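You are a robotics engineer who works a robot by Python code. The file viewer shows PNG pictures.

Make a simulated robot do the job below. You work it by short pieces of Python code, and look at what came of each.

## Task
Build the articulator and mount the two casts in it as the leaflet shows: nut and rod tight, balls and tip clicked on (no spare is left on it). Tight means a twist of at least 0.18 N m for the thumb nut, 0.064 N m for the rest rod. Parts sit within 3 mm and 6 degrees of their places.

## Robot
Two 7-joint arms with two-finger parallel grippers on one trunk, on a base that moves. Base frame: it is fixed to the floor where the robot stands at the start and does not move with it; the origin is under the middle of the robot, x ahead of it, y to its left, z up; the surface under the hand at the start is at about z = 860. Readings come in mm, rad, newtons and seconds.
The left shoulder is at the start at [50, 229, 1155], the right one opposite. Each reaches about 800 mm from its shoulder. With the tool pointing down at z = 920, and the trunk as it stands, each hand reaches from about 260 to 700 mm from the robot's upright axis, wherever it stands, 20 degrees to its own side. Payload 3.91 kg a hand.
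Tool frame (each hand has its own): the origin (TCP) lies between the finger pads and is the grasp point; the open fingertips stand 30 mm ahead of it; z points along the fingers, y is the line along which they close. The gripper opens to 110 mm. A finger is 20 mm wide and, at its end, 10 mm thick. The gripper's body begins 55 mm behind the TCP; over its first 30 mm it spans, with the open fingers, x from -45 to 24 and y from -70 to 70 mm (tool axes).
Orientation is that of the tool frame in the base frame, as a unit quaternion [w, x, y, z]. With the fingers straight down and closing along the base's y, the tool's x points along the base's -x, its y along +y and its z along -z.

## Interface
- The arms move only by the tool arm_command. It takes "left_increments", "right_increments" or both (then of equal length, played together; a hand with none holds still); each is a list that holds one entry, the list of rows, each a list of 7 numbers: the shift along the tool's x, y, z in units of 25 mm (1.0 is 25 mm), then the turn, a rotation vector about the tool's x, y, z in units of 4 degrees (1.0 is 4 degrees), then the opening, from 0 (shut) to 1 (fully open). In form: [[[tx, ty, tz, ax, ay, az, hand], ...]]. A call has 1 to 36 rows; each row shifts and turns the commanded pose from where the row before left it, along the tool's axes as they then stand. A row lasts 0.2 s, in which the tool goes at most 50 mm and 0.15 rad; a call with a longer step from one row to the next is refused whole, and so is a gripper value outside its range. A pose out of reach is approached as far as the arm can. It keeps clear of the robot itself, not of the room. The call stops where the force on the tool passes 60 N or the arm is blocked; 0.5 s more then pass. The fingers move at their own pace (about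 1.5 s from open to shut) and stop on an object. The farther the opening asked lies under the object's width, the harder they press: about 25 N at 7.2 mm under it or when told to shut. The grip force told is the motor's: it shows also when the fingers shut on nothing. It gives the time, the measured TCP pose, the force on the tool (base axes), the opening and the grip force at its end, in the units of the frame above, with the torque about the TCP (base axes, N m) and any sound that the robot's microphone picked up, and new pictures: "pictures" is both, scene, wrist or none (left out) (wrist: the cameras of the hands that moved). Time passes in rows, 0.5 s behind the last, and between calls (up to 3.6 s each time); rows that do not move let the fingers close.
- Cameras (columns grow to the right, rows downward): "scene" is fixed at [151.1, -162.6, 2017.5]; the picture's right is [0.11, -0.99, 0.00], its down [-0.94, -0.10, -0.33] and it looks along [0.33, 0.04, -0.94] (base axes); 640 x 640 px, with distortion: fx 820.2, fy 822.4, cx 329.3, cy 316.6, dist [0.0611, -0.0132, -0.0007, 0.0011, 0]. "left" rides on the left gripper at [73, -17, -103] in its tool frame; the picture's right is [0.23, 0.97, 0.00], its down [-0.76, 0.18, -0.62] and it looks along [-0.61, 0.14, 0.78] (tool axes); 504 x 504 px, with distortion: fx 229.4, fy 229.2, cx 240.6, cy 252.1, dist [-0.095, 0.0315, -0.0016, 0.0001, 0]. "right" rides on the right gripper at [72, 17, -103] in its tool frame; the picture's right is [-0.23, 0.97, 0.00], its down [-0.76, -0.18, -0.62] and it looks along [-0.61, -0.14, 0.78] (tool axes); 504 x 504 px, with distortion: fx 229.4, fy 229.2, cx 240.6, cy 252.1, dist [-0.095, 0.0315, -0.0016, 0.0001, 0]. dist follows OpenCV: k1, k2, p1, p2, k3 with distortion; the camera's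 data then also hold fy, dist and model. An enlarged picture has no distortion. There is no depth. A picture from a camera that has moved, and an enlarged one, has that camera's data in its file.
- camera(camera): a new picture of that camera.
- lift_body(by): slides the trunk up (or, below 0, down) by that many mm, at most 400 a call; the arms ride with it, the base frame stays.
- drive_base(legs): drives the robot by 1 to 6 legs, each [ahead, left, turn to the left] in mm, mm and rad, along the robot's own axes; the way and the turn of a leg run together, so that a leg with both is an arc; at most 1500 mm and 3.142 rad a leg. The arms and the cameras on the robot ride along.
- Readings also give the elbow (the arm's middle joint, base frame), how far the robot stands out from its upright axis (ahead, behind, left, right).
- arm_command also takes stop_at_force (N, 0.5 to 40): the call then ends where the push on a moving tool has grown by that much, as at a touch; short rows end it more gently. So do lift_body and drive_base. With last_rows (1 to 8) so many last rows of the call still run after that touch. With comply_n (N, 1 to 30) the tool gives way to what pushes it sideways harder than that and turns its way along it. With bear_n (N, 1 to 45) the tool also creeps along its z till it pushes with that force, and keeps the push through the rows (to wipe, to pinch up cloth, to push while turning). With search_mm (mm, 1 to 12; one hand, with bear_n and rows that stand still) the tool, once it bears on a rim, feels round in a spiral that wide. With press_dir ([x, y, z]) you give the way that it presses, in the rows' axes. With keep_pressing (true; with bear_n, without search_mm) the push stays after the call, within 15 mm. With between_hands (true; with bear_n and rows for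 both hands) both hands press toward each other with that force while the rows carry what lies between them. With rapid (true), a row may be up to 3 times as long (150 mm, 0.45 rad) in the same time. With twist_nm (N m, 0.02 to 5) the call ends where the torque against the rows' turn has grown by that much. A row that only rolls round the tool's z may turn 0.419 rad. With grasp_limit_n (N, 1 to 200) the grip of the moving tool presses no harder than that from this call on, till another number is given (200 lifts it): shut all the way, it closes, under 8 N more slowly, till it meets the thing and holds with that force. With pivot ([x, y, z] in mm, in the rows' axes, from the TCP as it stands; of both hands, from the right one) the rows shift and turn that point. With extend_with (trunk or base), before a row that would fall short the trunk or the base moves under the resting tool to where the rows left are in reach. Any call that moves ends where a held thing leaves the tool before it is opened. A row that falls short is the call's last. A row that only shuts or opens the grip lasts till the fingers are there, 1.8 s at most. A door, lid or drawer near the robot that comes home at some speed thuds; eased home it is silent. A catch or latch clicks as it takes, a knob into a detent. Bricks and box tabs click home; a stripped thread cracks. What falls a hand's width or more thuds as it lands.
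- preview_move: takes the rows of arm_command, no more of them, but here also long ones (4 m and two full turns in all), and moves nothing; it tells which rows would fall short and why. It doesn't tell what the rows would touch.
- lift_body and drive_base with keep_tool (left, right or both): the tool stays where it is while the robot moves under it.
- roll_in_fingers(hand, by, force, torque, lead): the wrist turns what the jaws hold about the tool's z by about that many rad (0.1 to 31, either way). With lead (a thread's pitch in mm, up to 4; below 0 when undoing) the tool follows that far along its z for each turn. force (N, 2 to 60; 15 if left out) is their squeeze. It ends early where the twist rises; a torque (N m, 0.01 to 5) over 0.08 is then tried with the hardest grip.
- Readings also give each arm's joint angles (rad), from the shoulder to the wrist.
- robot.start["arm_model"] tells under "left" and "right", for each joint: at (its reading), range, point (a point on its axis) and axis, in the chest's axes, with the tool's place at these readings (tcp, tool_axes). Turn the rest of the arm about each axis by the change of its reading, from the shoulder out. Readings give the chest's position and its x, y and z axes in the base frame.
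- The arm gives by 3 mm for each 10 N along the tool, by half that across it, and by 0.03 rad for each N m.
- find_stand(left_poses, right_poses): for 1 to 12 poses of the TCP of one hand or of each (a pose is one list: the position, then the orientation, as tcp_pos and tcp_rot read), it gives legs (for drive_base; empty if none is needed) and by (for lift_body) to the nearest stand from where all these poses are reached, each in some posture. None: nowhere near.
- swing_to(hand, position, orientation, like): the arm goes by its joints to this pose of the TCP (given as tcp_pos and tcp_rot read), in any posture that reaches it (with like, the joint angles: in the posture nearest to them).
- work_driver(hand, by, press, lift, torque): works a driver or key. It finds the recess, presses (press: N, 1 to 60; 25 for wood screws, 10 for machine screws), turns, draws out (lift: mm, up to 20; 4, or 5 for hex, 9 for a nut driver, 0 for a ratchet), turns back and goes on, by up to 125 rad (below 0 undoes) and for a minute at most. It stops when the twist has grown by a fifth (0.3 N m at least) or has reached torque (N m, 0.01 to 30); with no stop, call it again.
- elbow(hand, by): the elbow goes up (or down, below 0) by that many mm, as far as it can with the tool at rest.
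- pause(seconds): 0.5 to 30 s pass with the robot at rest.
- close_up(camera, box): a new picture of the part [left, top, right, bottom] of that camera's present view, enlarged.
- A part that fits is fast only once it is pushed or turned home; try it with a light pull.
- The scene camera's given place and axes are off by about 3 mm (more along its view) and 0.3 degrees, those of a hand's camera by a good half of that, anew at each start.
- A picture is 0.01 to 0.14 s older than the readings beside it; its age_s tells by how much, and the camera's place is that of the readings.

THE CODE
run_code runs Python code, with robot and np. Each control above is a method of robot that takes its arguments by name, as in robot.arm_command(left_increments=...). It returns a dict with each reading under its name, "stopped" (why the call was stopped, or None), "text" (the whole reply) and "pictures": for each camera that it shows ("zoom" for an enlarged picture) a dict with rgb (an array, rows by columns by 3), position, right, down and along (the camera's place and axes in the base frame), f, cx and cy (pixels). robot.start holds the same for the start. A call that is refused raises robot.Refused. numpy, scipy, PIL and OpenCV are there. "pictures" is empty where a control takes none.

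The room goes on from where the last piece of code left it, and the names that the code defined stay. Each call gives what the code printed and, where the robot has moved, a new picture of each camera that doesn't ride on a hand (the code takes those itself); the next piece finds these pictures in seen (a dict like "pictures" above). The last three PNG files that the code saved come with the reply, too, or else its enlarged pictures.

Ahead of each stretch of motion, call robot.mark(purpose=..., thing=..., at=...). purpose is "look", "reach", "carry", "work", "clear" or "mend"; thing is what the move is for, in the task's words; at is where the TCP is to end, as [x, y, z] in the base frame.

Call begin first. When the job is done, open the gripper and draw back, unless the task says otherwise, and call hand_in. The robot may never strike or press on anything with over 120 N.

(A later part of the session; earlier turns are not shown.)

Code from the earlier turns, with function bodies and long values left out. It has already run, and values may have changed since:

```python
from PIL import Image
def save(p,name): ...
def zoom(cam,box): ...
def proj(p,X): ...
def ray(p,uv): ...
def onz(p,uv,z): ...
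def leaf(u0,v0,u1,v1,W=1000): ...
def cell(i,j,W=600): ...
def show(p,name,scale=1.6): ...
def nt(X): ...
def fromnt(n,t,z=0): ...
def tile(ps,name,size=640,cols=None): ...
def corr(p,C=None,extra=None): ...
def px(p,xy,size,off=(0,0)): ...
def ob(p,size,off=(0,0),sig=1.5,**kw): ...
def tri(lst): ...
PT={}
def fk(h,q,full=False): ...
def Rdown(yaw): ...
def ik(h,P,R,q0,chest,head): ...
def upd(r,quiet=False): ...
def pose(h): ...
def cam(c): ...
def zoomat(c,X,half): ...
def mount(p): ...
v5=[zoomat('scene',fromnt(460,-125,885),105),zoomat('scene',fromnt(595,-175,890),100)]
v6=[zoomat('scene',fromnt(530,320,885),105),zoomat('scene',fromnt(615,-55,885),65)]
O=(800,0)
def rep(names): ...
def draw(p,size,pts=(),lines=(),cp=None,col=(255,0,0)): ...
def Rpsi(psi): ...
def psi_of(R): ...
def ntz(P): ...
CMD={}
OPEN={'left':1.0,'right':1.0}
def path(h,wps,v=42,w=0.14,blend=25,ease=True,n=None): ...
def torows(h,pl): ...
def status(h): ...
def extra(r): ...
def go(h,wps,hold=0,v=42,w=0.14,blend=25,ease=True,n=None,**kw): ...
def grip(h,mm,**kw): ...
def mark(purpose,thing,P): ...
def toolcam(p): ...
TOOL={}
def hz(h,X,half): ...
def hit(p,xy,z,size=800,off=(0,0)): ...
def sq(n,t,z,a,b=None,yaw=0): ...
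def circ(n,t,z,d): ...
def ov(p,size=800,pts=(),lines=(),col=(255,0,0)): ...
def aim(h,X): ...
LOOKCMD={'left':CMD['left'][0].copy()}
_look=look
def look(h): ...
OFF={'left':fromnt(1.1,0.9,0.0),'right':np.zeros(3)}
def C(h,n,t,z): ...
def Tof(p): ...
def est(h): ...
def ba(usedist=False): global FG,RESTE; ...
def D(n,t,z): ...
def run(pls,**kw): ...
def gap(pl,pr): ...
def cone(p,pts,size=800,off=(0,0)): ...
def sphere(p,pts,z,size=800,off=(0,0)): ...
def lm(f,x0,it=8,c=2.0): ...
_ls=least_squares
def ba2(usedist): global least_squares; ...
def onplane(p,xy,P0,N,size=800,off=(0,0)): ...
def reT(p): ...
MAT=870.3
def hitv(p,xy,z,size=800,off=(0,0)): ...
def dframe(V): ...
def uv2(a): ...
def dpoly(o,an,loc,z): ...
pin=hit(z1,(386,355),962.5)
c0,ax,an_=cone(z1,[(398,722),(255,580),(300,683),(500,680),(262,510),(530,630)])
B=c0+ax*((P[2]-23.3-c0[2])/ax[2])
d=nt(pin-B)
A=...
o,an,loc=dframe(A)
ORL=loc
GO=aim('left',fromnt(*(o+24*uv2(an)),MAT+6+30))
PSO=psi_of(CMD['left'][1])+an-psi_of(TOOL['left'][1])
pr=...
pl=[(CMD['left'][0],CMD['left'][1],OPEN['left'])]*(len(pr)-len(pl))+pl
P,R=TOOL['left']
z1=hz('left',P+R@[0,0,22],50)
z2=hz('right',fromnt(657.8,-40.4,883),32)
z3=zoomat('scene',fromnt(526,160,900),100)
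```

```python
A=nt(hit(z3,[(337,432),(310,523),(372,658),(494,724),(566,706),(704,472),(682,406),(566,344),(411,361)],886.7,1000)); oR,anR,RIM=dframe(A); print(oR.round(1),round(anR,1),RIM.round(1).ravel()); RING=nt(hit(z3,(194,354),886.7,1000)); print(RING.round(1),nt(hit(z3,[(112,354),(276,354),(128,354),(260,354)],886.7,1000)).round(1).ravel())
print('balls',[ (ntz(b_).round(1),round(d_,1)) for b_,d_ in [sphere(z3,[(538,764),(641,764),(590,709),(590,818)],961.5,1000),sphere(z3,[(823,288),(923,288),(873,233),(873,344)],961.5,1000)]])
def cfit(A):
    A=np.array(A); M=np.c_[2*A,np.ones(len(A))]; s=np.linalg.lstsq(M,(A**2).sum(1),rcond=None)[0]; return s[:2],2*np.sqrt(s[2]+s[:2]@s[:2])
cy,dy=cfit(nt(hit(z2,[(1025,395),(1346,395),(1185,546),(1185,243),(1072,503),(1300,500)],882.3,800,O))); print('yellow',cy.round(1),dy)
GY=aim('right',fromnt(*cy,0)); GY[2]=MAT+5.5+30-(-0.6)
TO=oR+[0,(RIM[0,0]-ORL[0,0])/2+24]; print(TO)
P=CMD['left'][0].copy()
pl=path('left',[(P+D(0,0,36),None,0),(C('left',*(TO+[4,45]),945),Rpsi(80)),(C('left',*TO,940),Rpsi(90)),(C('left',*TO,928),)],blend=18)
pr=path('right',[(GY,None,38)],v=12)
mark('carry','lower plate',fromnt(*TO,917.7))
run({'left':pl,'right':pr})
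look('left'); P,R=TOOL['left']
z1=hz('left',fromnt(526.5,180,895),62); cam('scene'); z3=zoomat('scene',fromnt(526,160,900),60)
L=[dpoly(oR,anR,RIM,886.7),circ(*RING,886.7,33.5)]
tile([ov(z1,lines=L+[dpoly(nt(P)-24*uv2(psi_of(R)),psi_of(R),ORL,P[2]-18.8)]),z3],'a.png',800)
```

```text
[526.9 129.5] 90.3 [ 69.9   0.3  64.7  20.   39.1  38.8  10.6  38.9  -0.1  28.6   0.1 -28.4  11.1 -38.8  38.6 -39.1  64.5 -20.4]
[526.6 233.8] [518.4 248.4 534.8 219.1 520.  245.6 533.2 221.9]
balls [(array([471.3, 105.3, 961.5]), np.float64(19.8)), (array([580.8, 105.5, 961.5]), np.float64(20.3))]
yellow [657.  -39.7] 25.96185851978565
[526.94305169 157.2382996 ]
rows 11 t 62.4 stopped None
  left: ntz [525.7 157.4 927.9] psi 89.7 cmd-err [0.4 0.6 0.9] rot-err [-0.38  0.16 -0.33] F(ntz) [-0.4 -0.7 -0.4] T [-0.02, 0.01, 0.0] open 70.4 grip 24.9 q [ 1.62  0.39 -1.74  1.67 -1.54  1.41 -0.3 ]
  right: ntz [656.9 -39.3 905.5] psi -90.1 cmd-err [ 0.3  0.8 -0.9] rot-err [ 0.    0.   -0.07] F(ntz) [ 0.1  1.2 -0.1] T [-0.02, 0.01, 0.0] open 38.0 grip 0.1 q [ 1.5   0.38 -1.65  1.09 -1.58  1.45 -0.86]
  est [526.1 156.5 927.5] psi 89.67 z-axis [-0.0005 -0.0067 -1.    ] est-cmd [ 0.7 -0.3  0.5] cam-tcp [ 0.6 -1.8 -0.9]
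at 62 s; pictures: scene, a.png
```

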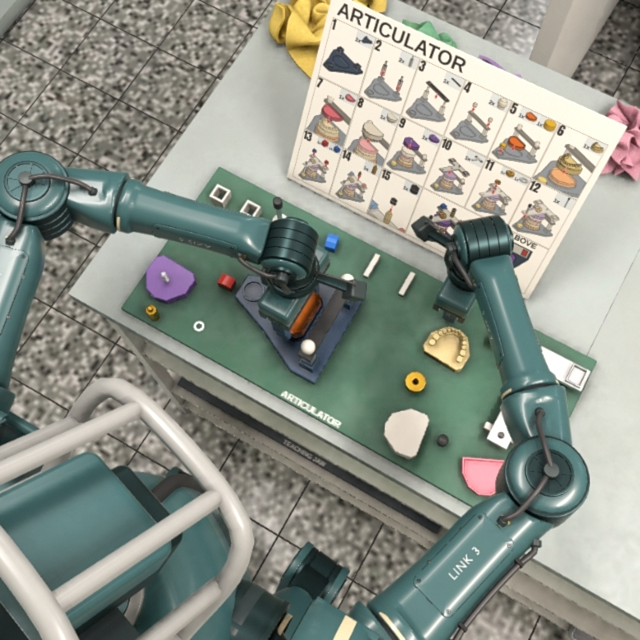

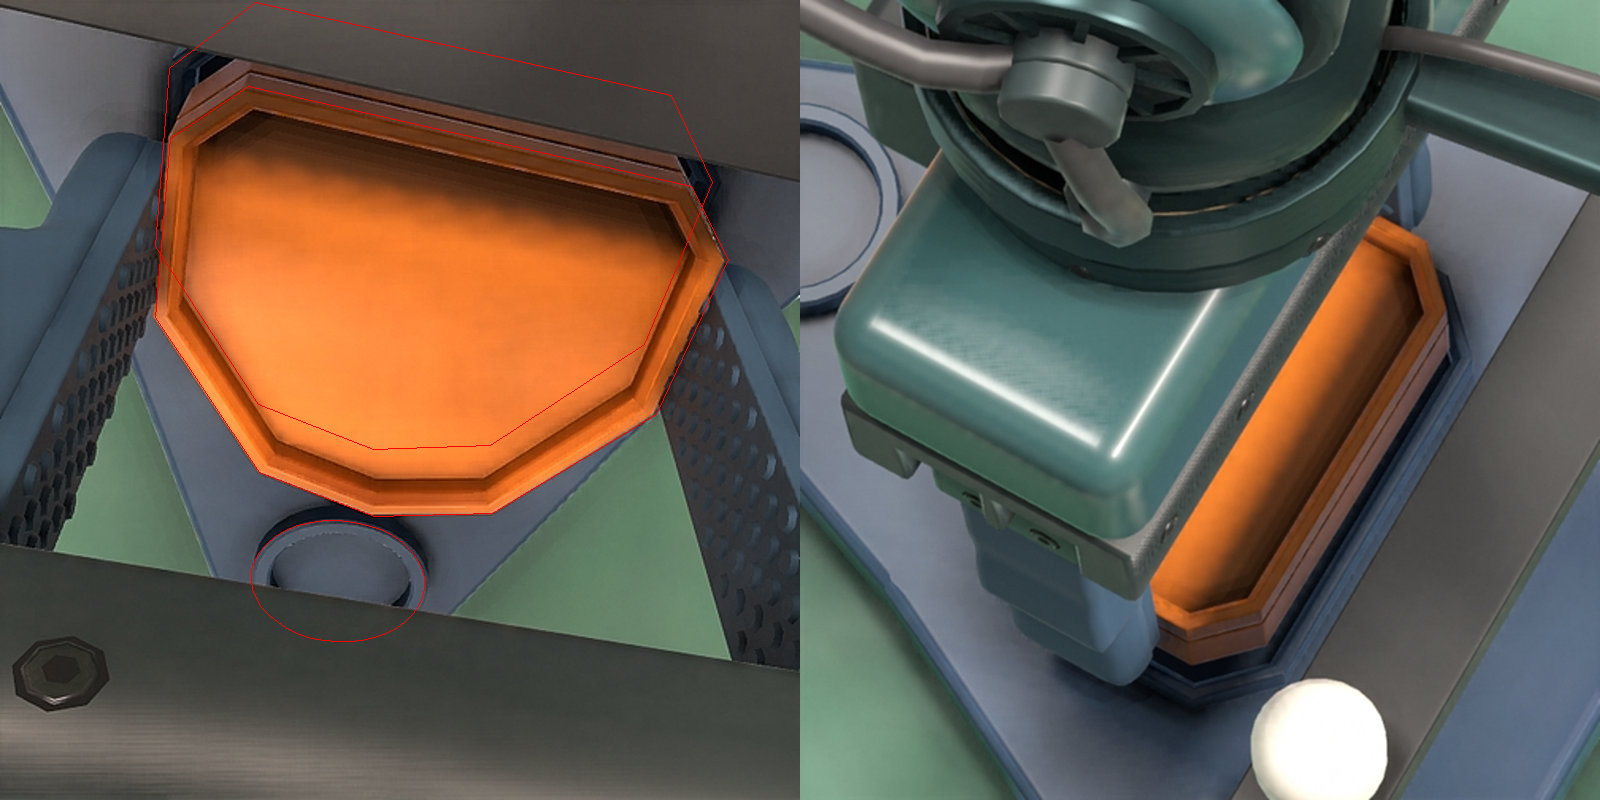

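```python
zb=P[2]-35.2
print('plate',nt(hit(z3,[(1192,663),(1265,647),(1448,352)],zb,800,O)).round(1).ravel(),'want',nt(dpoly(TO-[0,24],90.2,ORL,zb))[[3,4,5]].round(1).ravel())
print('rim',nt(hit(z3,[(1192,700),(1283,673),(1472,363)],886.7,800,O)).round(1).ravel())
Pc=CMD['left'][0].copy()
r=go('left',[(Pc+D(0.4,0.8,-2.5),Rpsi(90.3)),(Pc+D(0.4,0.8,-13),)],v=3,blend=1,stop_at_force=6)
cam('scene'); z3=zoomat('scene',fromnt(526,150,890),50); tile([z3],'a.png',700)
```

```text
plate [491.4 141.7 498.9 133.4 553.3 132.7] want [491.2 141.5 499.8 133.1 554.1 133.4]
rim [487.8 139.8 498.2 130.  555.3 129.7]
rows 6 t 64.0 stopped stopped in row 6 (left hand): the force on the tool changed by as much as was asked; the commanded pose now lies on the row's line, as far along as the tool got
  left: ntz [526.6 156.  919.1] psi 90.1 cmd-err [ 0.8 -1.6  1. ] rot-err [-0.28  0.22 -0.21] F(ntz) [-1.6 -2.3  1. ] T [0.02, 0.08, 0.04] open 70.4 grip 24.8 q [ 1.6   0.39 -1.75  1.66 -1.55  1.4  -0.29]
at 64 s; pictures: scene, a.png
```

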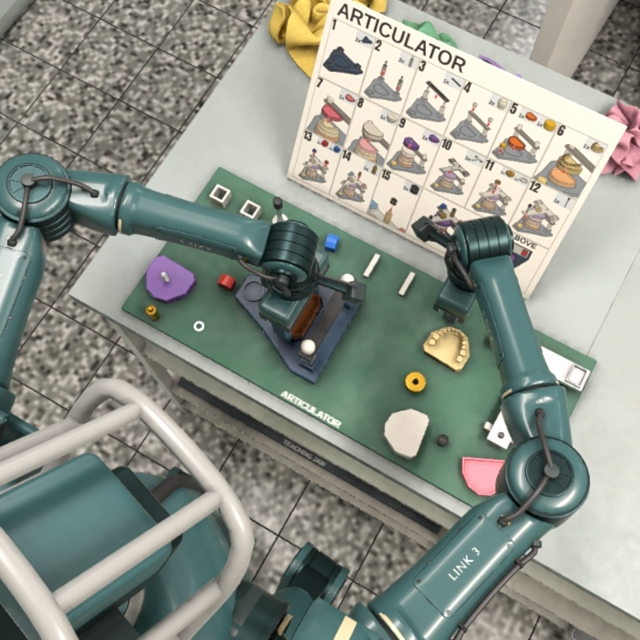

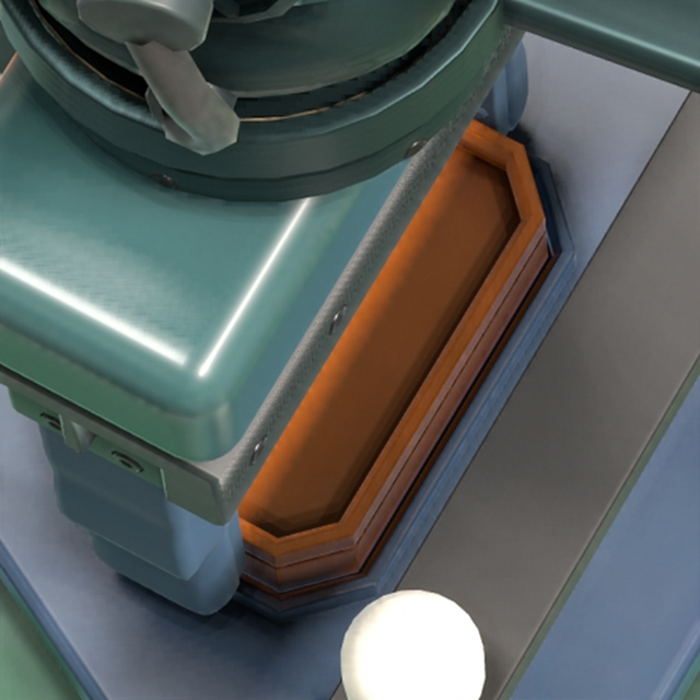

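```python
mark('clear','lower plate',fromnt(474,405,1000))
run({'left':[(CMD['left'][0],CMD['left'][1],84/110)],'right':[(CMD['right'][0],CMD['right'][1],0)]})
P=CMD['left'][0].copy()
pl=path('left',[(P+D(0,0,40),),(C('left',515,250,985),Rpsi(115),90),(C('left',474,405,1000),Rpsi(172))],blend=20)
Pr=CMD['right'][0].copy()
pr=path('right',[(Pr+D(0,0,70),None,0),(C('right',620,45,1022),Rpsi(-98)),(C('right',545,190,1022),Rpsi(-115)),(C('right',*RING,985),Rpsi(-120)),(C('right',*RING,930),)],blend=25,n=len(pl)+4)
print(len(pl),gap(pl,pr)); assert gap(pl,pr)>85
mark('carry','yellow disc',fromnt(*RING,918))
run({'left':pl,'right':pr})
look('right'); P,R=TOOL['right']
z1=hz('right',fromnt(*RING,892),30); z2=hz('right',fromnt(526.5,165,897),50)
tile([ov(z1,lines=[circ(*RING,886.7,33.5),circ(*nt(P),P[2]-35.4,26),circ(*nt(P),P[2]-23.3,26)]),ov(z2,lines=[dpoly(TO-[0,24],90.2,ORL,899)])],'a.png',800)
```

```text
rows 1 t 64.5 stopped None
  >> left_mean force: [-1.08, -0.48, 0.15]
  >> right_mean force: [-0.19, -0.13, 0.16]
  left: ntz [526.2 157.5 918.8] psi 90.1 cmd-err [ 0.5 -0.1  0.7] rot-err [-0.28  0.22 -0.21] F(ntz) [-0.7 -0.2  0. ] T [0.0, -0.01, -0.01] open 84.4 grip 0.1 q [ 1.6   0.39 -1.75  1.66 -1.55  1.4  -0.29]
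  right: ntz [656.7 -39.4 905.6] psi -90.1 cmd-err [ 0.1  0.7 -0.8] rot-err [ 0.1   0.06 -0.07] F(ntz) [-0.1 -0.6  0.6] T [0.02, -0.06, -0.02] open 24.4 grip 25.2 q [ 1.5   0.38 -1.65  1.09 -1.58  1.45 -0.86]
13 105
rows 17 t 68.3 stopped None
  left: ntz [ 471.8  405.3 1000.4] psi 171.8 cmd-err [-0.6  0.7  1.4] rot-err [-0.03 -0.11 -0.19] F(ntz) [-0.3 -0.1  0.3] T [-0.01, -0.01, -0.02] open 89.4 grip 0.0 q [ 1.8   1.19 -1.71  2.04 -1.47  1.59  0.71]
  right: ntz [526.6 236.3 928.3] psi -120.1 cmd-err [-0.3  2.5 -2. ] rot-err [ 0.11  0.04 -0.14] F(ntz) [ 0.  -0.3  0.5] T [0.01, 0.01, 0.01] open 24.4 grip 25.1 q [ 1.55 -0.18 -1.66  1.12 -1.55  1.48  0.25]
  est [527.1 236.4 929.3] psi -120.18 z-axis [-0.0008  0.0022 -1.    ] est-cmd [ 0.2  2.7 -1. ] cam-tcp [1.1 0.3 2. ]
at 68 s; pictures: scene, a.png
```

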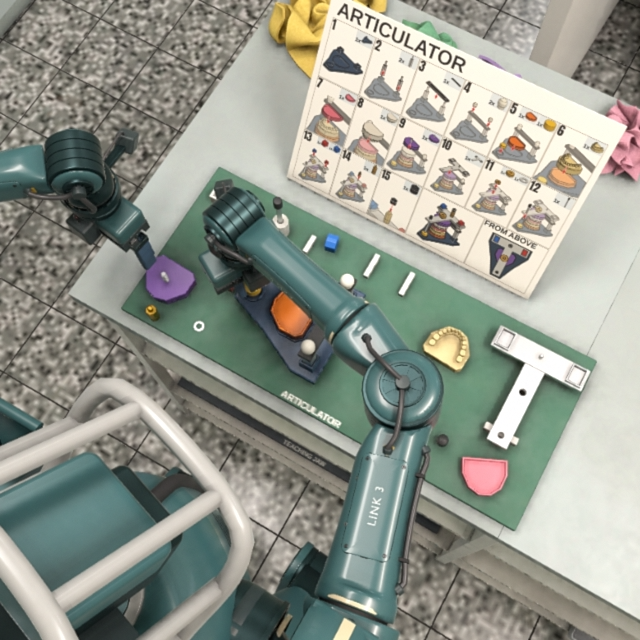

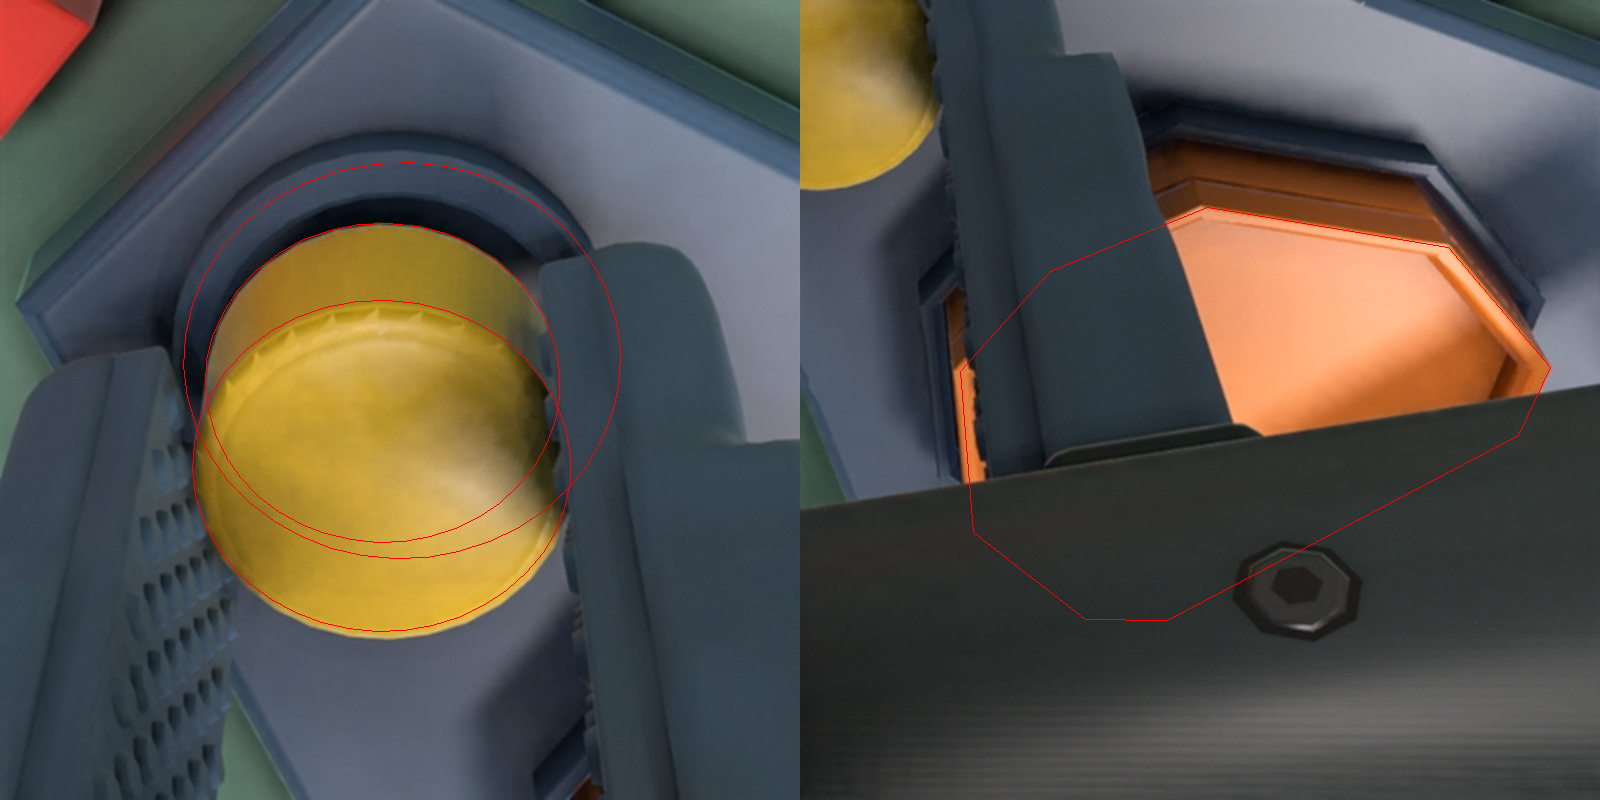

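```python
def cfix(A,dia,c0):
    A=np.array(A); s=_ls(lambda c_:np.linalg.norm(A-c_,axis=1)-dia/2,c0); return s.x,s.fun.round(1)
Ao=nt(hit(z1,[(400,150),(300,170),(220,235),(176,345),(500,177),(560,230)],886.7)); Ai=nt(hit(z1,[(390,197),(290,224),(500,228),(222,295)],886.7))
print(cfit(Ao),cfix(Ao,33.5,RING),cfit(Ai))
c_=cfix(Ao,33.5,RING)[0]; d=c_-nt(P+R@[0,0,35.4]); print(d)
Pc=CMD['right'][0].copy()
r=go('right',[(Pc+D(d[0],d[1],-3),),(Pc+D(d[0],d[1],-13.5),)],v=3,blend=1,stop_at_force=6)
look('right'); z1=hz('right',fromnt(*RING,890),30); tile([z1],'a.png',600)
```

```text
(array([526.88041051, 235.26919724]), np.float64(32.51609581413159)) (array([526.6010616 , 234.71016967]), array([ 0.2,  0.1, -0.2, -0.1,  0.1, -0.4])) (array([525.8944086 , 234.13706288]), np.float64(28.724067132369253))
[-0.49834474 -1.78650554]
rows 7 t 70.4 stopped stopped in row 7 (right hand): the force on the tool changed by as much as was asked; the commanded pose now lies on the row's line, as far along as the tool got
  right: ntz [526.9 233.8 919.4] psi -120.1 cmd-err [ 0.5  1.8 -0.3] rot-err [ 0.11  0.04 -0.14] F(ntz) [-0.2 -0.3  0.7] T [0.02, 0.0, -0.02] open 24.4 grip 24.6 q [ 1.53 -0.17 -1.68  1.13 -1.56  1.46  0.25]
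  est [526.6 234.2 919.8] psi -120.19 z-axis [-0.0012  0.0012 -1.    ] est-cmd [0.2 2.3 0.1] cam-tcp [-0.6  0.9  0.8]
at 70 s; pictures: scene, a.png
```

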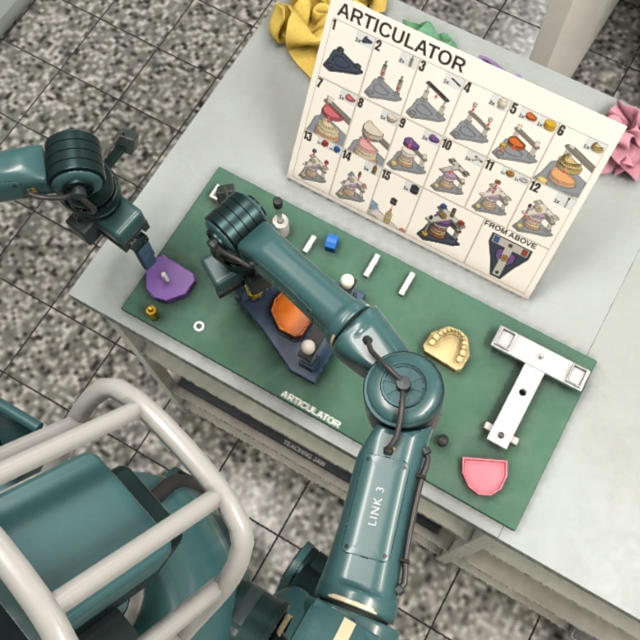

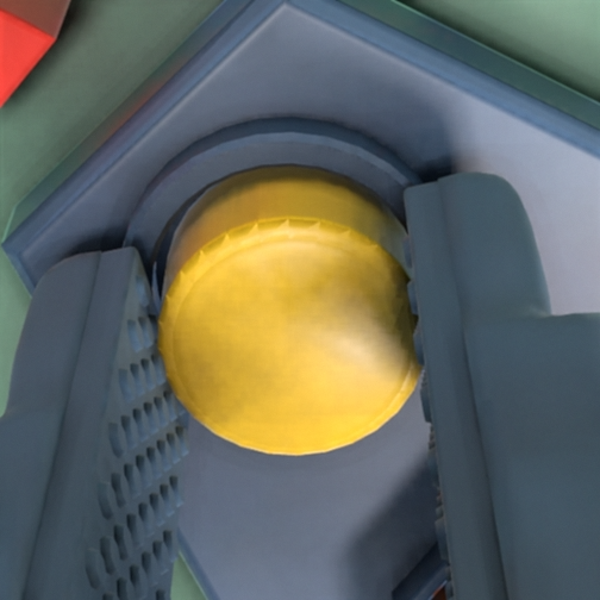

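```python
ZLC=PT['lL4'][2]
A=nt(hit(v6[1],[(1248,390),(1153,359),(998,414),(922,529),(932,572),(1208,745),(1257,739),(1339,623),(1322,462)],ZLC,800,O)); o,an,CL=dframe(A); print(ZLC,o.round(1),round(an,1),CL.round(1).ravel())
G=o+20*uv2(an)
mark('clear','yellow disc',fromnt(*RING,1000))
grip('right',38)
P=CMD['right'][0].copy()
mark('reach','lower cast',fromnt(*G,907))
go('right',[(P+D(0,0,55),),(C('right',535,190,1020),Rpsi(-130),82),(C('right',580,10,1020),Rpsi(-170)),(C('right',*G,990),Rpsi(an-180)),(C('right',*G,950),)],blend=25)
look('right')
z1=hz('right',fromnt(*(o+28*uv2(an)),888),48); cam('scene'); z3=zoomat('scene',fromnt(526,190,895),65)
tile([ov(z1,lines=[dpoly(o,an,CL,ZLC)]),z3],'a.png',800)
```

```text
886.0176497336032 [566.6 -55.9] -4.4 [ 54.9   0.   50.9  15.6  28.8  31.7   5.3  31.6   0.1  26.5  -0.1 -25.4   5.1 -31.4  29.1 -32.4  51.  -16.2]
rows 1 t 71.3 stopped None
  >> right_mean force: [-0.14, 0.13, 0.2]
  right: ntz [526.9 233.8 919.4] psi -120.1 cmd-err [ 0.5  1.8 -0.3] rot-err [ 0.11  0.04 -0.14] F(ntz) [ 0.3 -0.3  1.4] T [-0.01, -0.02, 0.02] open 38.6 grip 0.1 q [ 1.53 -0.17 -1.68  1.13 -1.56  1.46  0.25]
rows 13 t 74.5 stopped None
  right: ntz [589.4 -56.1 949.5] psi 175.4 cmd-err [ 2.6  1.3 -0.8] rot-err [ 0.11 -0.03 -0.2 ] F(ntz) [ 0.6  1.  -0.2] T [0.03, 0.02, 0.01] open 82.0 grip 0.0 q [ 1.59  0.61 -1.65  1.52 -1.55  1.5   0.99]
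  est [589.  -56.2 950.7] psi 175.37 z-axis [ 0.0005  0.0033 -1.    ] est-cmd [2.2 1.2 0.4] cam-tcp [-0.8 -0.1  2.4]
at 75 s; pictures: scene, a.png
```

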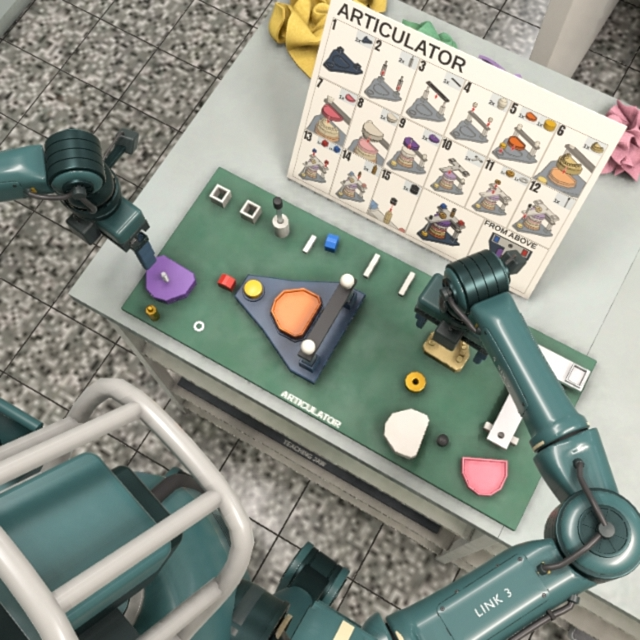

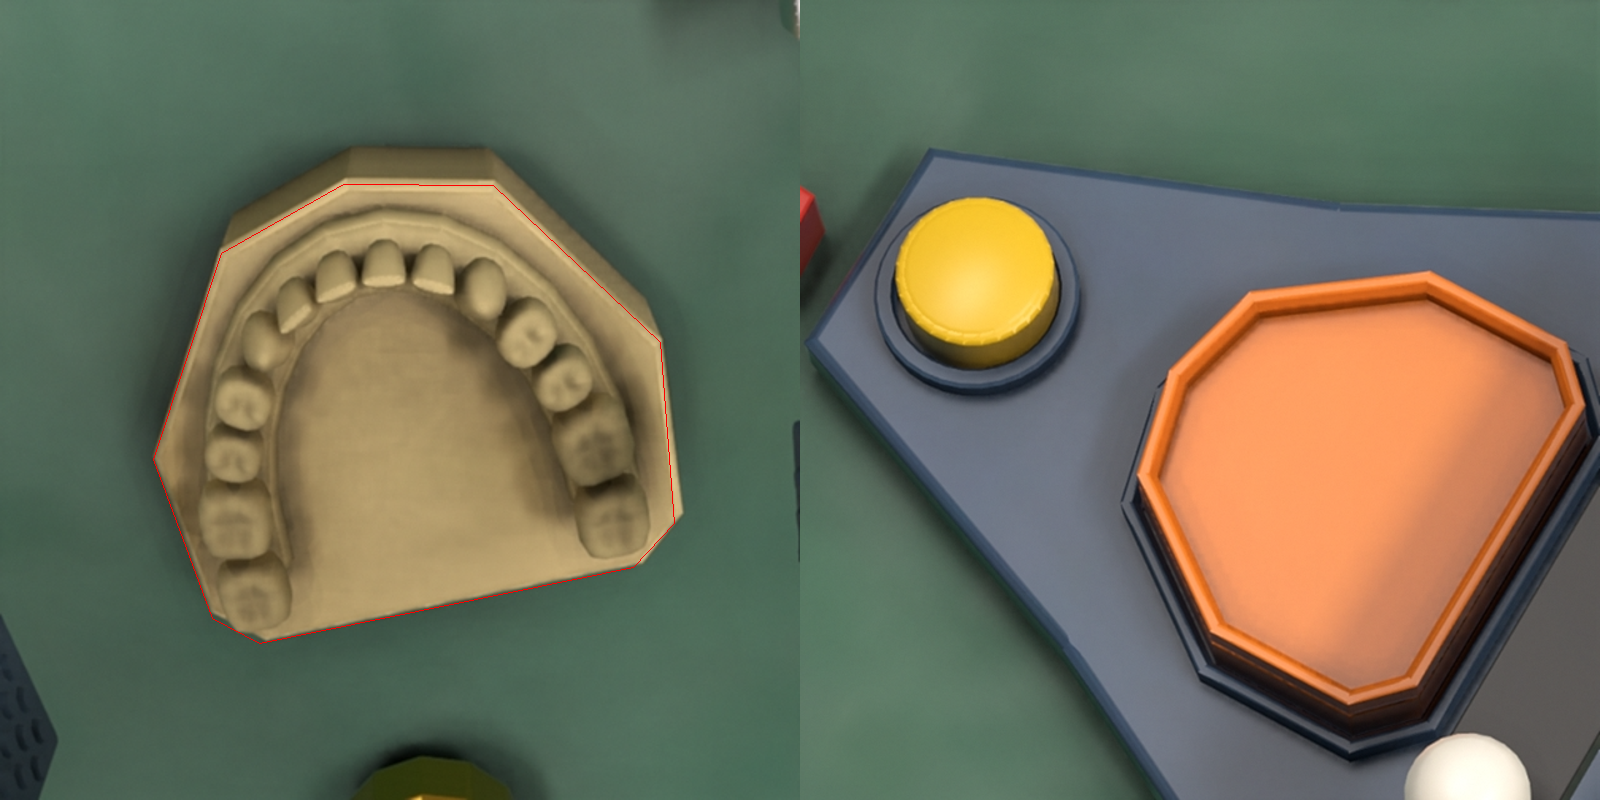

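```python
A=nt(hit(z1,[(346,178),(221,248),(154,457),(211,611),(266,639),(641,564),(683,515),(663,337),(494,179)],ZLC)); o,an,CL=dframe(A); print(o.round(1),round(an,1),CL.round(1).ravel())
print('bottom',((nt(hit(z1,[(350,146),(233,213),(489,147),(647,302)],MAT))-o)@np.array([uv2(an),uv2(an+90)]).T).round(1).ravel())
A=nt(hit(z3,[(1170,371),(1139,474),(1210,634),(1350,704),(1416,686),(1585,404),(1567,343),(1429,271),(1252,291)],899.2,800,O)); oO,anO,loc=dframe(A); print(oO.round(1),round(anO,1),loc.round(1).ravel())
def wrap(a): return (a+180)%360-180
def aimR(h,psi): return Rpsi(LOOKPSI[h]+wrap(psi-psi_of(TOOL[h][1])))
LOOKPSI={'right':psi_of(CMD['right'][1]),'left':psi_of(CMD['left'][1])}
def look(h):
    _look(h); LOOKCMD[h]=CMD[h][0].copy(); LOOKPSI[h]=psi_of(CMD[h][1])
OFF['right']=D(0.6,1.0,-0.4)
G=aim('right',fromnt(*(o+20*uv2(an)),0)); G[2]=MAT+7.5+30-OFF['right'][2]
go('right',[(G,aimR('right',an-180),80)],v=20)
grip('right',0)
look('right'); P,R=TOOL['right']; GZ=P[2]-MAT
z1=hz('right',P+R@[8,0,22],48)
TC=oO+[0,(loc[0,0]-CL[0,0])/2+20+0.2]; print(TC,GZ)
tile([ov(z1,lines=[dpoly(nt(P)+20*uv2(psi_of(R)),psi_of(R)+180,CL,ZLC)])],'a.png',700)
```

```text
[566.9 -56.5] -4.4 [ 55.1   0.1  51.1  16.   28.8  32.1   6.1  32.    0.1  25.9  -0.1 -25.9   5.7 -32.1  29.3 -32.2  51.2 -15.9]
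bottom [ 54.9   0.2  50.8  16.3  51.  -16.   28.3 -32.3]
[527.2 133.8] 90.3 [ 61.9   0.1  57.3  17.9  33.4  36.    7.8  35.3   0.   27.5  -0.  -27.6   7.7 -35.4  33.6 -35.5  57.2 -18.4]
rows 4 t 75.6 stopped None
  right: ntz [585.3 -59.2 907.5] psi 175.5 cmd-err [ 0.6 -0.  -0.7] rot-err [ 0.11 -0.03 -0.3 ] F(ntz) [-0.6 -0.1  0.7] T [-0.02, 0.01, 0.02] open 80.2 grip 0.1 q [ 1.52  0.61 -1.68  1.53 -1.6   1.43  0.99]
rows 1 t 76.7 stopped None
  >> right_mean force: [0.0, 0.41, 0.31]
  right: ntz [585.2 -59.1 907.8] psi 175.5 cmd-err [ 0.5  0.2 -0.4] rot-err [ 0.22 -0.05 -0.3 ] F(ntz) [ 0.4 -0.4 -0.2] T [0.02, 0.01, -0.01] open 63.1 grip 25.1 q [ 1.52  0.61 -1.68  1.53 -1.6   1.43  0.99]
  est [584.8 -59.2 908.4] psi 175.46 z-axis [-0.0001  0.0046 -1.    ] est-cmd [0.1 0.  0.2] cam-tcp [-0.8 -0.3  1.2]
[527.16166129 157.41872879] 38.10759913534366
at 77 s; pictures: scene, a.png
```

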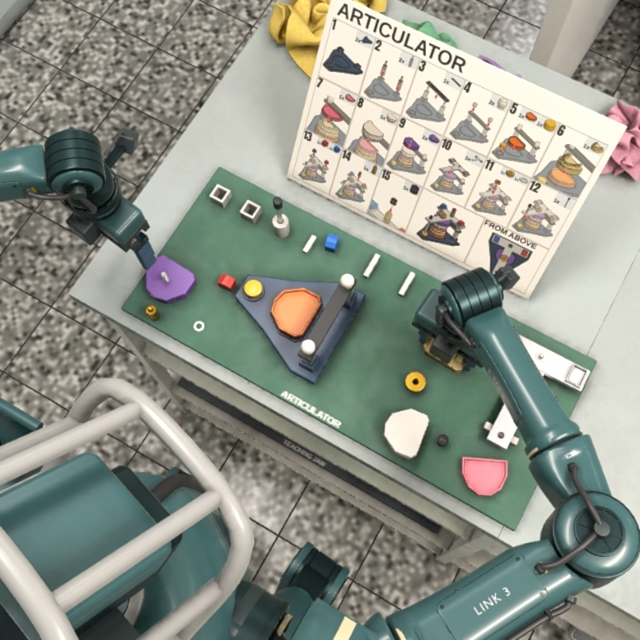

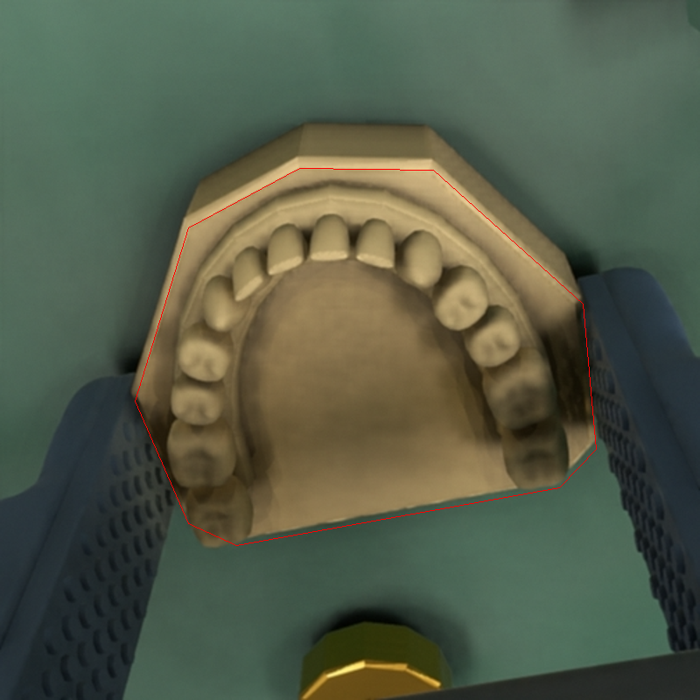

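```python
P=CMD['right'][0].copy(); T_=TC+[0,-1.5]
mark('carry','lower cast',fromnt(*T_,932))
go('right',[(P+D(0,0,70),None,0),(C('right',565,20,1025),Rpsi(-150)),(C('right',*T_,1025),Rpsi(-100)),(C('right',*T_,943),Rpsi(anO-180))],blend=28)
look('right'); P,R=TOOL['right']
z1=hz('right',fromnt(527,172,905),48); cam('scene'); z3=zoomat('scene',fromnt(510,150,905),45)
tile([ov(z1,lines=[dpoly(oO,anO,loc,899.2),dpoly(nt(P)+18.5*uv2(psi_of(R)),psi_of(R)+180,CL,P[2]-GZ)]),z3],'a.png',800)
```

```text
rows 16 t 80.3 stopped None
  right: ntz [527.7 155.9 941.6] psi -89.9 cmd-err [ 1.2  0.9 -1.8] rot-err [ 0.13  0.22 -0.23] F(ntz) [-0.1  0.8 -0.4] T [-0.02, 0.02, -0.02] open 63.1 grip 24.4 q [ 1.56  0.09 -1.62  1.41 -1.57  1.52 -0.26]
  est [528.  156.2 943.1] psi -89.89 z-axis [-0.005   0.0014 -1.    ] est-cmd [ 1.4  1.3 -0.3] cam-tcp [0.5 0.8 3.1]
at 80 s; pictures: scene, a.png
```

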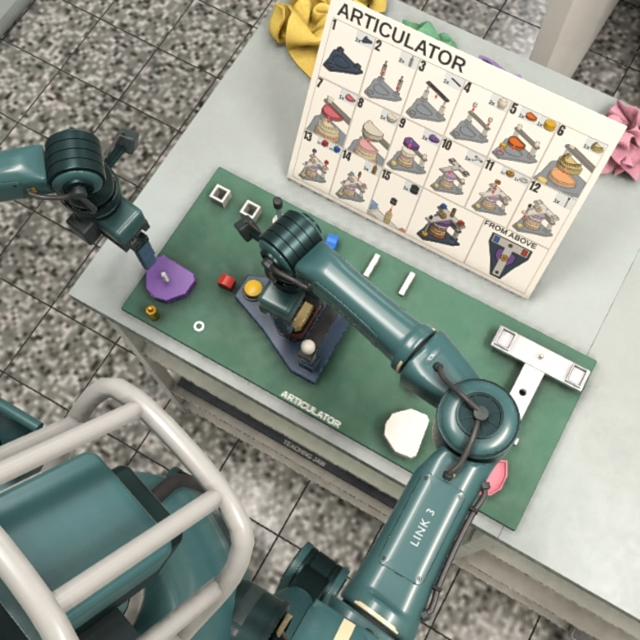

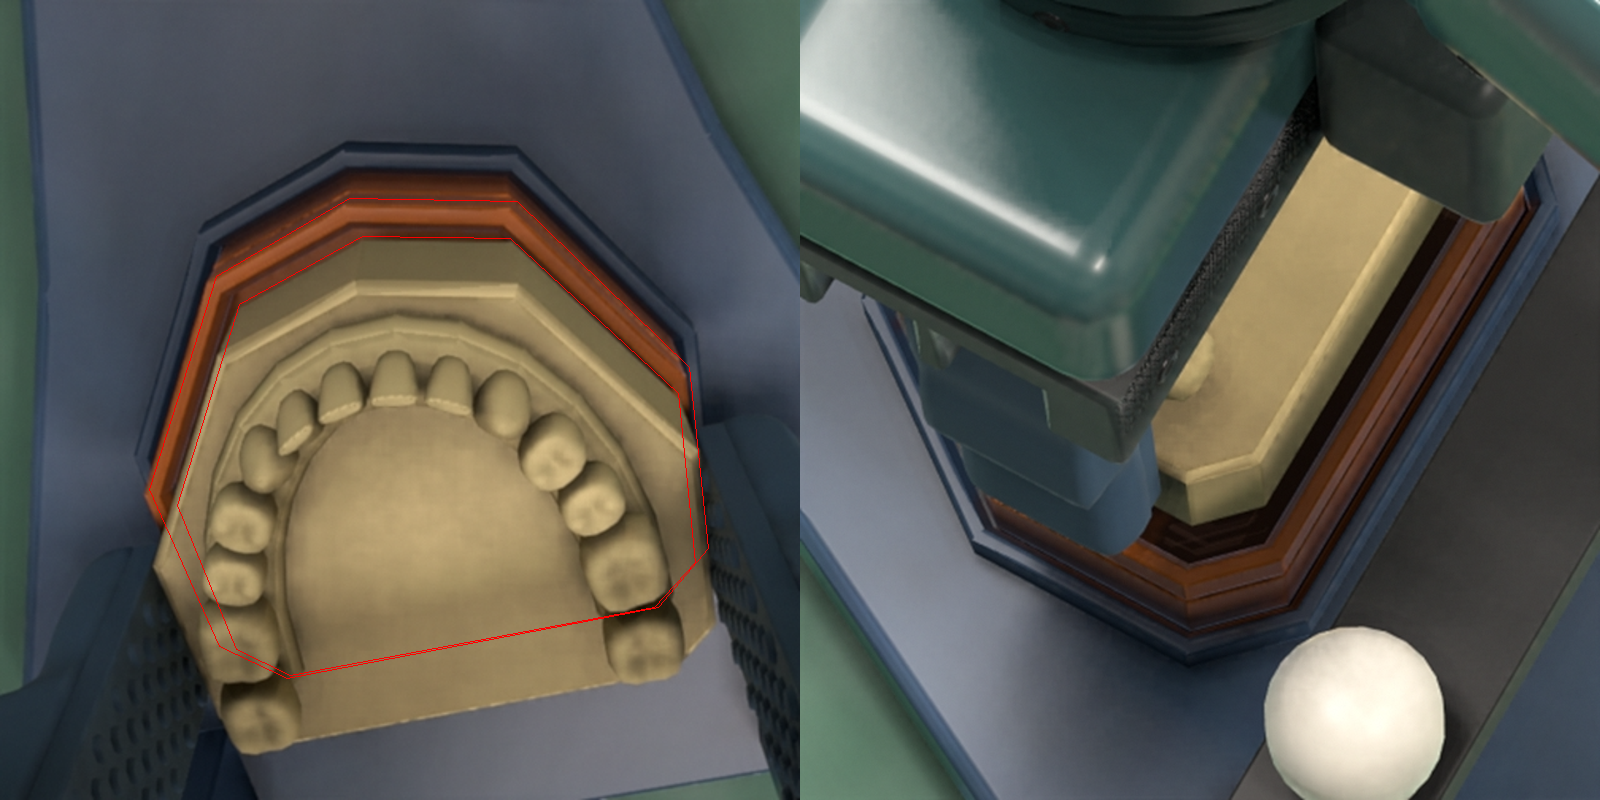

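```python
def fitpose(L,idx,A):
    "2D pose (origin, angle) of outline L from measured vertices A (indices idx)"
    L=np.array(L)[idx]; A=np.array(A); a0=L-L.mean(0); b0=A-A.mean(0)
    th=np.arctan2((a0[:,0]*b0[:,1]-a0[:,1]*b0[:,0]).sum(),(a0*b0).sum()); Rm=np.array([[np.cos(th),-np.sin(th)],[np.sin(th),np.cos(th)]])
    o=A.mean(0)-Rm@L.mean(0); return o,np.degrees(th),(L@Rm.T+o-A).round(1).ravel()
def symm(L): L=np.array(L); M=L[[0,8,7,6,5,4,3,2,1]]*[1,-1]; return (L+M)/2
ORL=symm((ORL+loc)/2); CL=symm(CL)
f1=fitpose(ORL,[0,1,2,8],nt(hit(z1,[(348,204),(215,280),(146,495),(515,206)],899.2))); f2=fitpose(CL,[0,1,8,7],nt(hit(z1,[(360,237),(238,303),(511,240),(680,395)],P[2]-GZ))); print(f1,f2,sep='\n')
f3=fitpose(ORL,[3,4,5],nt(hit(z3,[(1188,590),(1286,567),(1523,188)],899.2,800,O))); f4=fitpose(CL,[3,4],nt(hit(z3,[(1192,524),(1269,504)],P[2]-GZ,800,O))); print(f3,f4,sep='\n')
cen=lambda f,L:f[0]+L[0,0]/2*uv2(f[1])
print(cen(f1,ORL)-cen(f2,CL))
print('scene',nt(hit(z3,(1188,590),899.2,800,O))+[3.5,1.6]-nt(hit(z3,(1192,524),P[2]-GZ,800,O)))
```

```text
(array([526.50528251, 133.06540684]), np.float64(90.10302296192253), array([ 0.1,  0. , -0.4, -0.1,  0.6,  0.4, -0.3, -0.2]))
(array([527.99955663, 137.76065872]), np.float64(90.21462277148244), array([ 0.3, -0. ,  0. , -0.2, -0. ,  0.1, -0.3,  0.1]))
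(array([525.84592064, 132.29557378]), np.float64(88.89754551682987), array([-0.8,  0. , -0.6,  0.1,  1.4, -0.1]))
(array([528.81341867, 136.4811147 ]), np.float64(88.53262708508208), array([ 0.2, -0.2, -0.2,  0.2]))
[-1.44697781 -1.16127686]
scene [-1.97541131 -0.74401536]
at 80 s; pictures: none, as the robot has not moved
```

```python
Pc=CMD['right'][0].copy(); d=[-1.5,-1.0]
r=go('right',[(Pc+D(d[0],d[1],-3),),(Pc+D(d[0],d[1],-15),)],v=3,blend=1,stop_at_force=6)
look('right'); P,R=TOOL['right']; print('cast bottom z',P[2]-GZ)
z1=hz('right',fromnt(527,172,905),48); tile([z1],'a.png',600)
# pink bite from the scene picture
ZK=PT['kL4'][2]; print(ZK)
K=nt(hit(v5[0],[(612,651),(669,618),(703,549),(703,470),(468,452),(466,535),(497,611),(549,650)],ZK))
def kframe(V):
    V=np.array(V); lat=sum(V[i]-V[7-i] for i in range(4)); lat/=np.linalg.norm(lat); fw=np.array([lat[1],-lat[0]]); o=(V[3]+V[4])/2; o=o+lat*((V-o)@lat).mean()
    return o,np.degrees(np.arctan2(fw[1],fw[0])),np.stack([(V-o)@fw,(V-o)@lat],1)
oK,anK,KL=kframe(K); print(oK.round(1),round(anK,1),KL.round(1).ravel())
```

```text
rows 7 t 82.0 stopped stopped in row 6 (right hand): the force on the tool changed by as much as was asked; the commanded pose now lies on the row's line, as far along as the tool got
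  right: ntz [527.  154.9 933.9] psi -89.9 cmd-err [ 2.   1.  -0.4] rot-err [ 0.19  0.13 -0.23] F(ntz) [0.4 0.1 0.9] T [-0.03, 0.02, -0.01] open 63.1 grip 24.6 q [ 1.54  0.09 -1.63  1.42 -1.58  1.5  -0.25]
  est [526.8 155.4 933.7] psi -89.9 z-axis [-0.0039  0.0022 -1.    ] est-cmd [ 1.7  1.4 -0.6] cam-tcp [-0.5  0.9 -0.4]
cast bottom z 895.5959056504616
880.9594135072473
[ 471.5 -173.5] -153.9 [ 48.8   7.3  39.5  22.1  21.2  31.1   0.6  31.4  -0.6 -30.   21.1 -30.5  40.2 -22.4  49.5  -8.9]
at 82 s; pictures: scene, a.png
```

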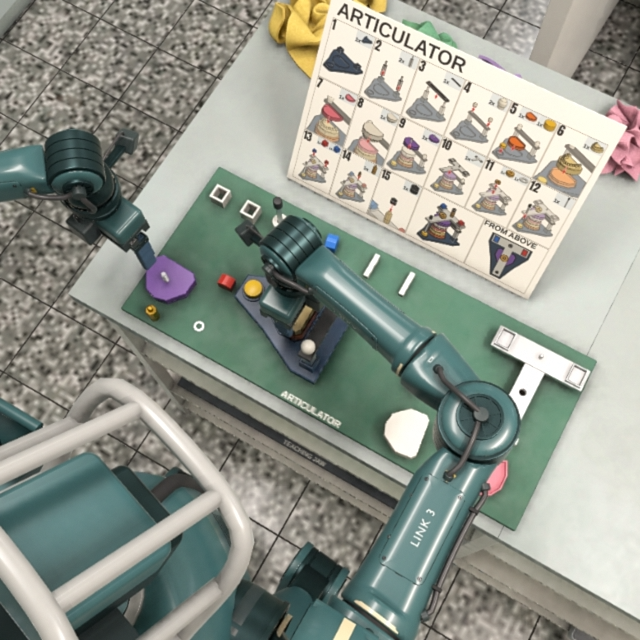

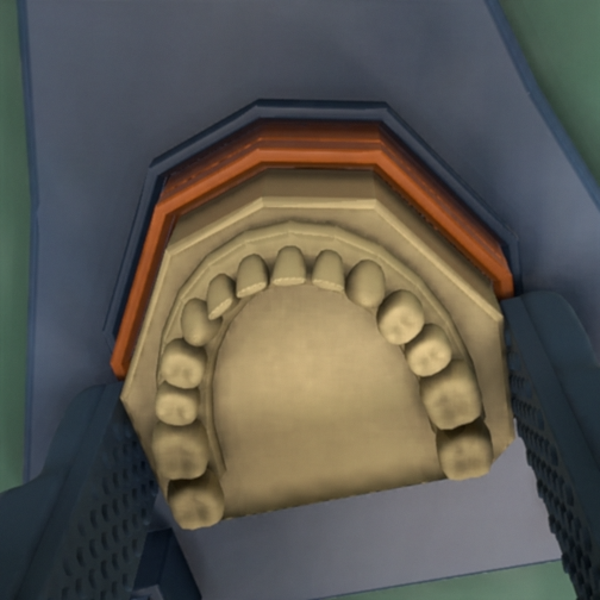

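```python
zt=hz('right',fromnt(527,165,920),36); CASTZ=P[2]-GZ
anK=-155.0; G=oK+14*uv2(anK)
mark('clear','lower cast',fromnt(527,155,1010))
grip('right',78)
P=CMD['right'][0].copy()
mark('reach','pink bite',fromnt(*G,903))
go('right',[(P+D(0,0,88),),(C('right',500,20,1022),Rpsi(-45)),(C('right',*G,985),Rpsi(anK+172)),(C('right',*G,945),Rpsi(anK+180))],blend=22)
look('right')
z1=hz('right',fromnt(*(oK+24*uv2(anK)),880),42); cam('scene'); z3=zoomat('scene',fromnt(527,165,915),48)
tile([ov(z1,lines=[dpoly(oK,anK,KL,ZK)]),z3],'a.png',800)
p7=leaf(0.022,0.47,0.182,0.67,800); p8=leaf(0.182,0.47,0.342,0.67,800); h_=min(p7.shape[0],p8.shape[0]); Image.fromarray(np.hstack([p7[:h_],p8[:h_]])).save('b.png')
tile([zt],'c.png',800)
```

```text
rows 1 t 82.6 stopped None
  >> right_mean force: [0.23, 0.0, 0.18]
  right: ntz [527.2 154.9 933.8] psi -89.9 cmd-err [ 2.1  0.9 -0.5] rot-err [ 0.13  0.22 -0.23] F(ntz) [-0.1 -0.2 -0.3] T [-0.03, 0.0, -0.01] open 78.3 grip 0.0 q [ 1.54  0.09 -1.63  1.42 -1.58  1.5  -0.25]
rows 18 t 86.6 stopped None
  right: ntz [ 457.4 -179.9  944.8] psi 24.9 cmd-err [-0.9  0.5 -0.6] rot-err [ 0.   -0.11 -0.12] F(ntz) [ 0.2 -0.4 -0.3] T [0.01, 0.03, -0.01] open 78.3 grip 0.0 q [ 1.46  1.2  -1.51  2.1  -1.62  1.56 -2.68]
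  est [ 457.3 -180.2  945.7] psi 24.86 z-axis [ 0.0004  0.0001 -1.    ] est-cmd [-0.9  0.2  0.3] cam-tcp [-0.1 -0.5  1.7]
at 87 s; pictures: scene, a.png, b.png, c.png
```

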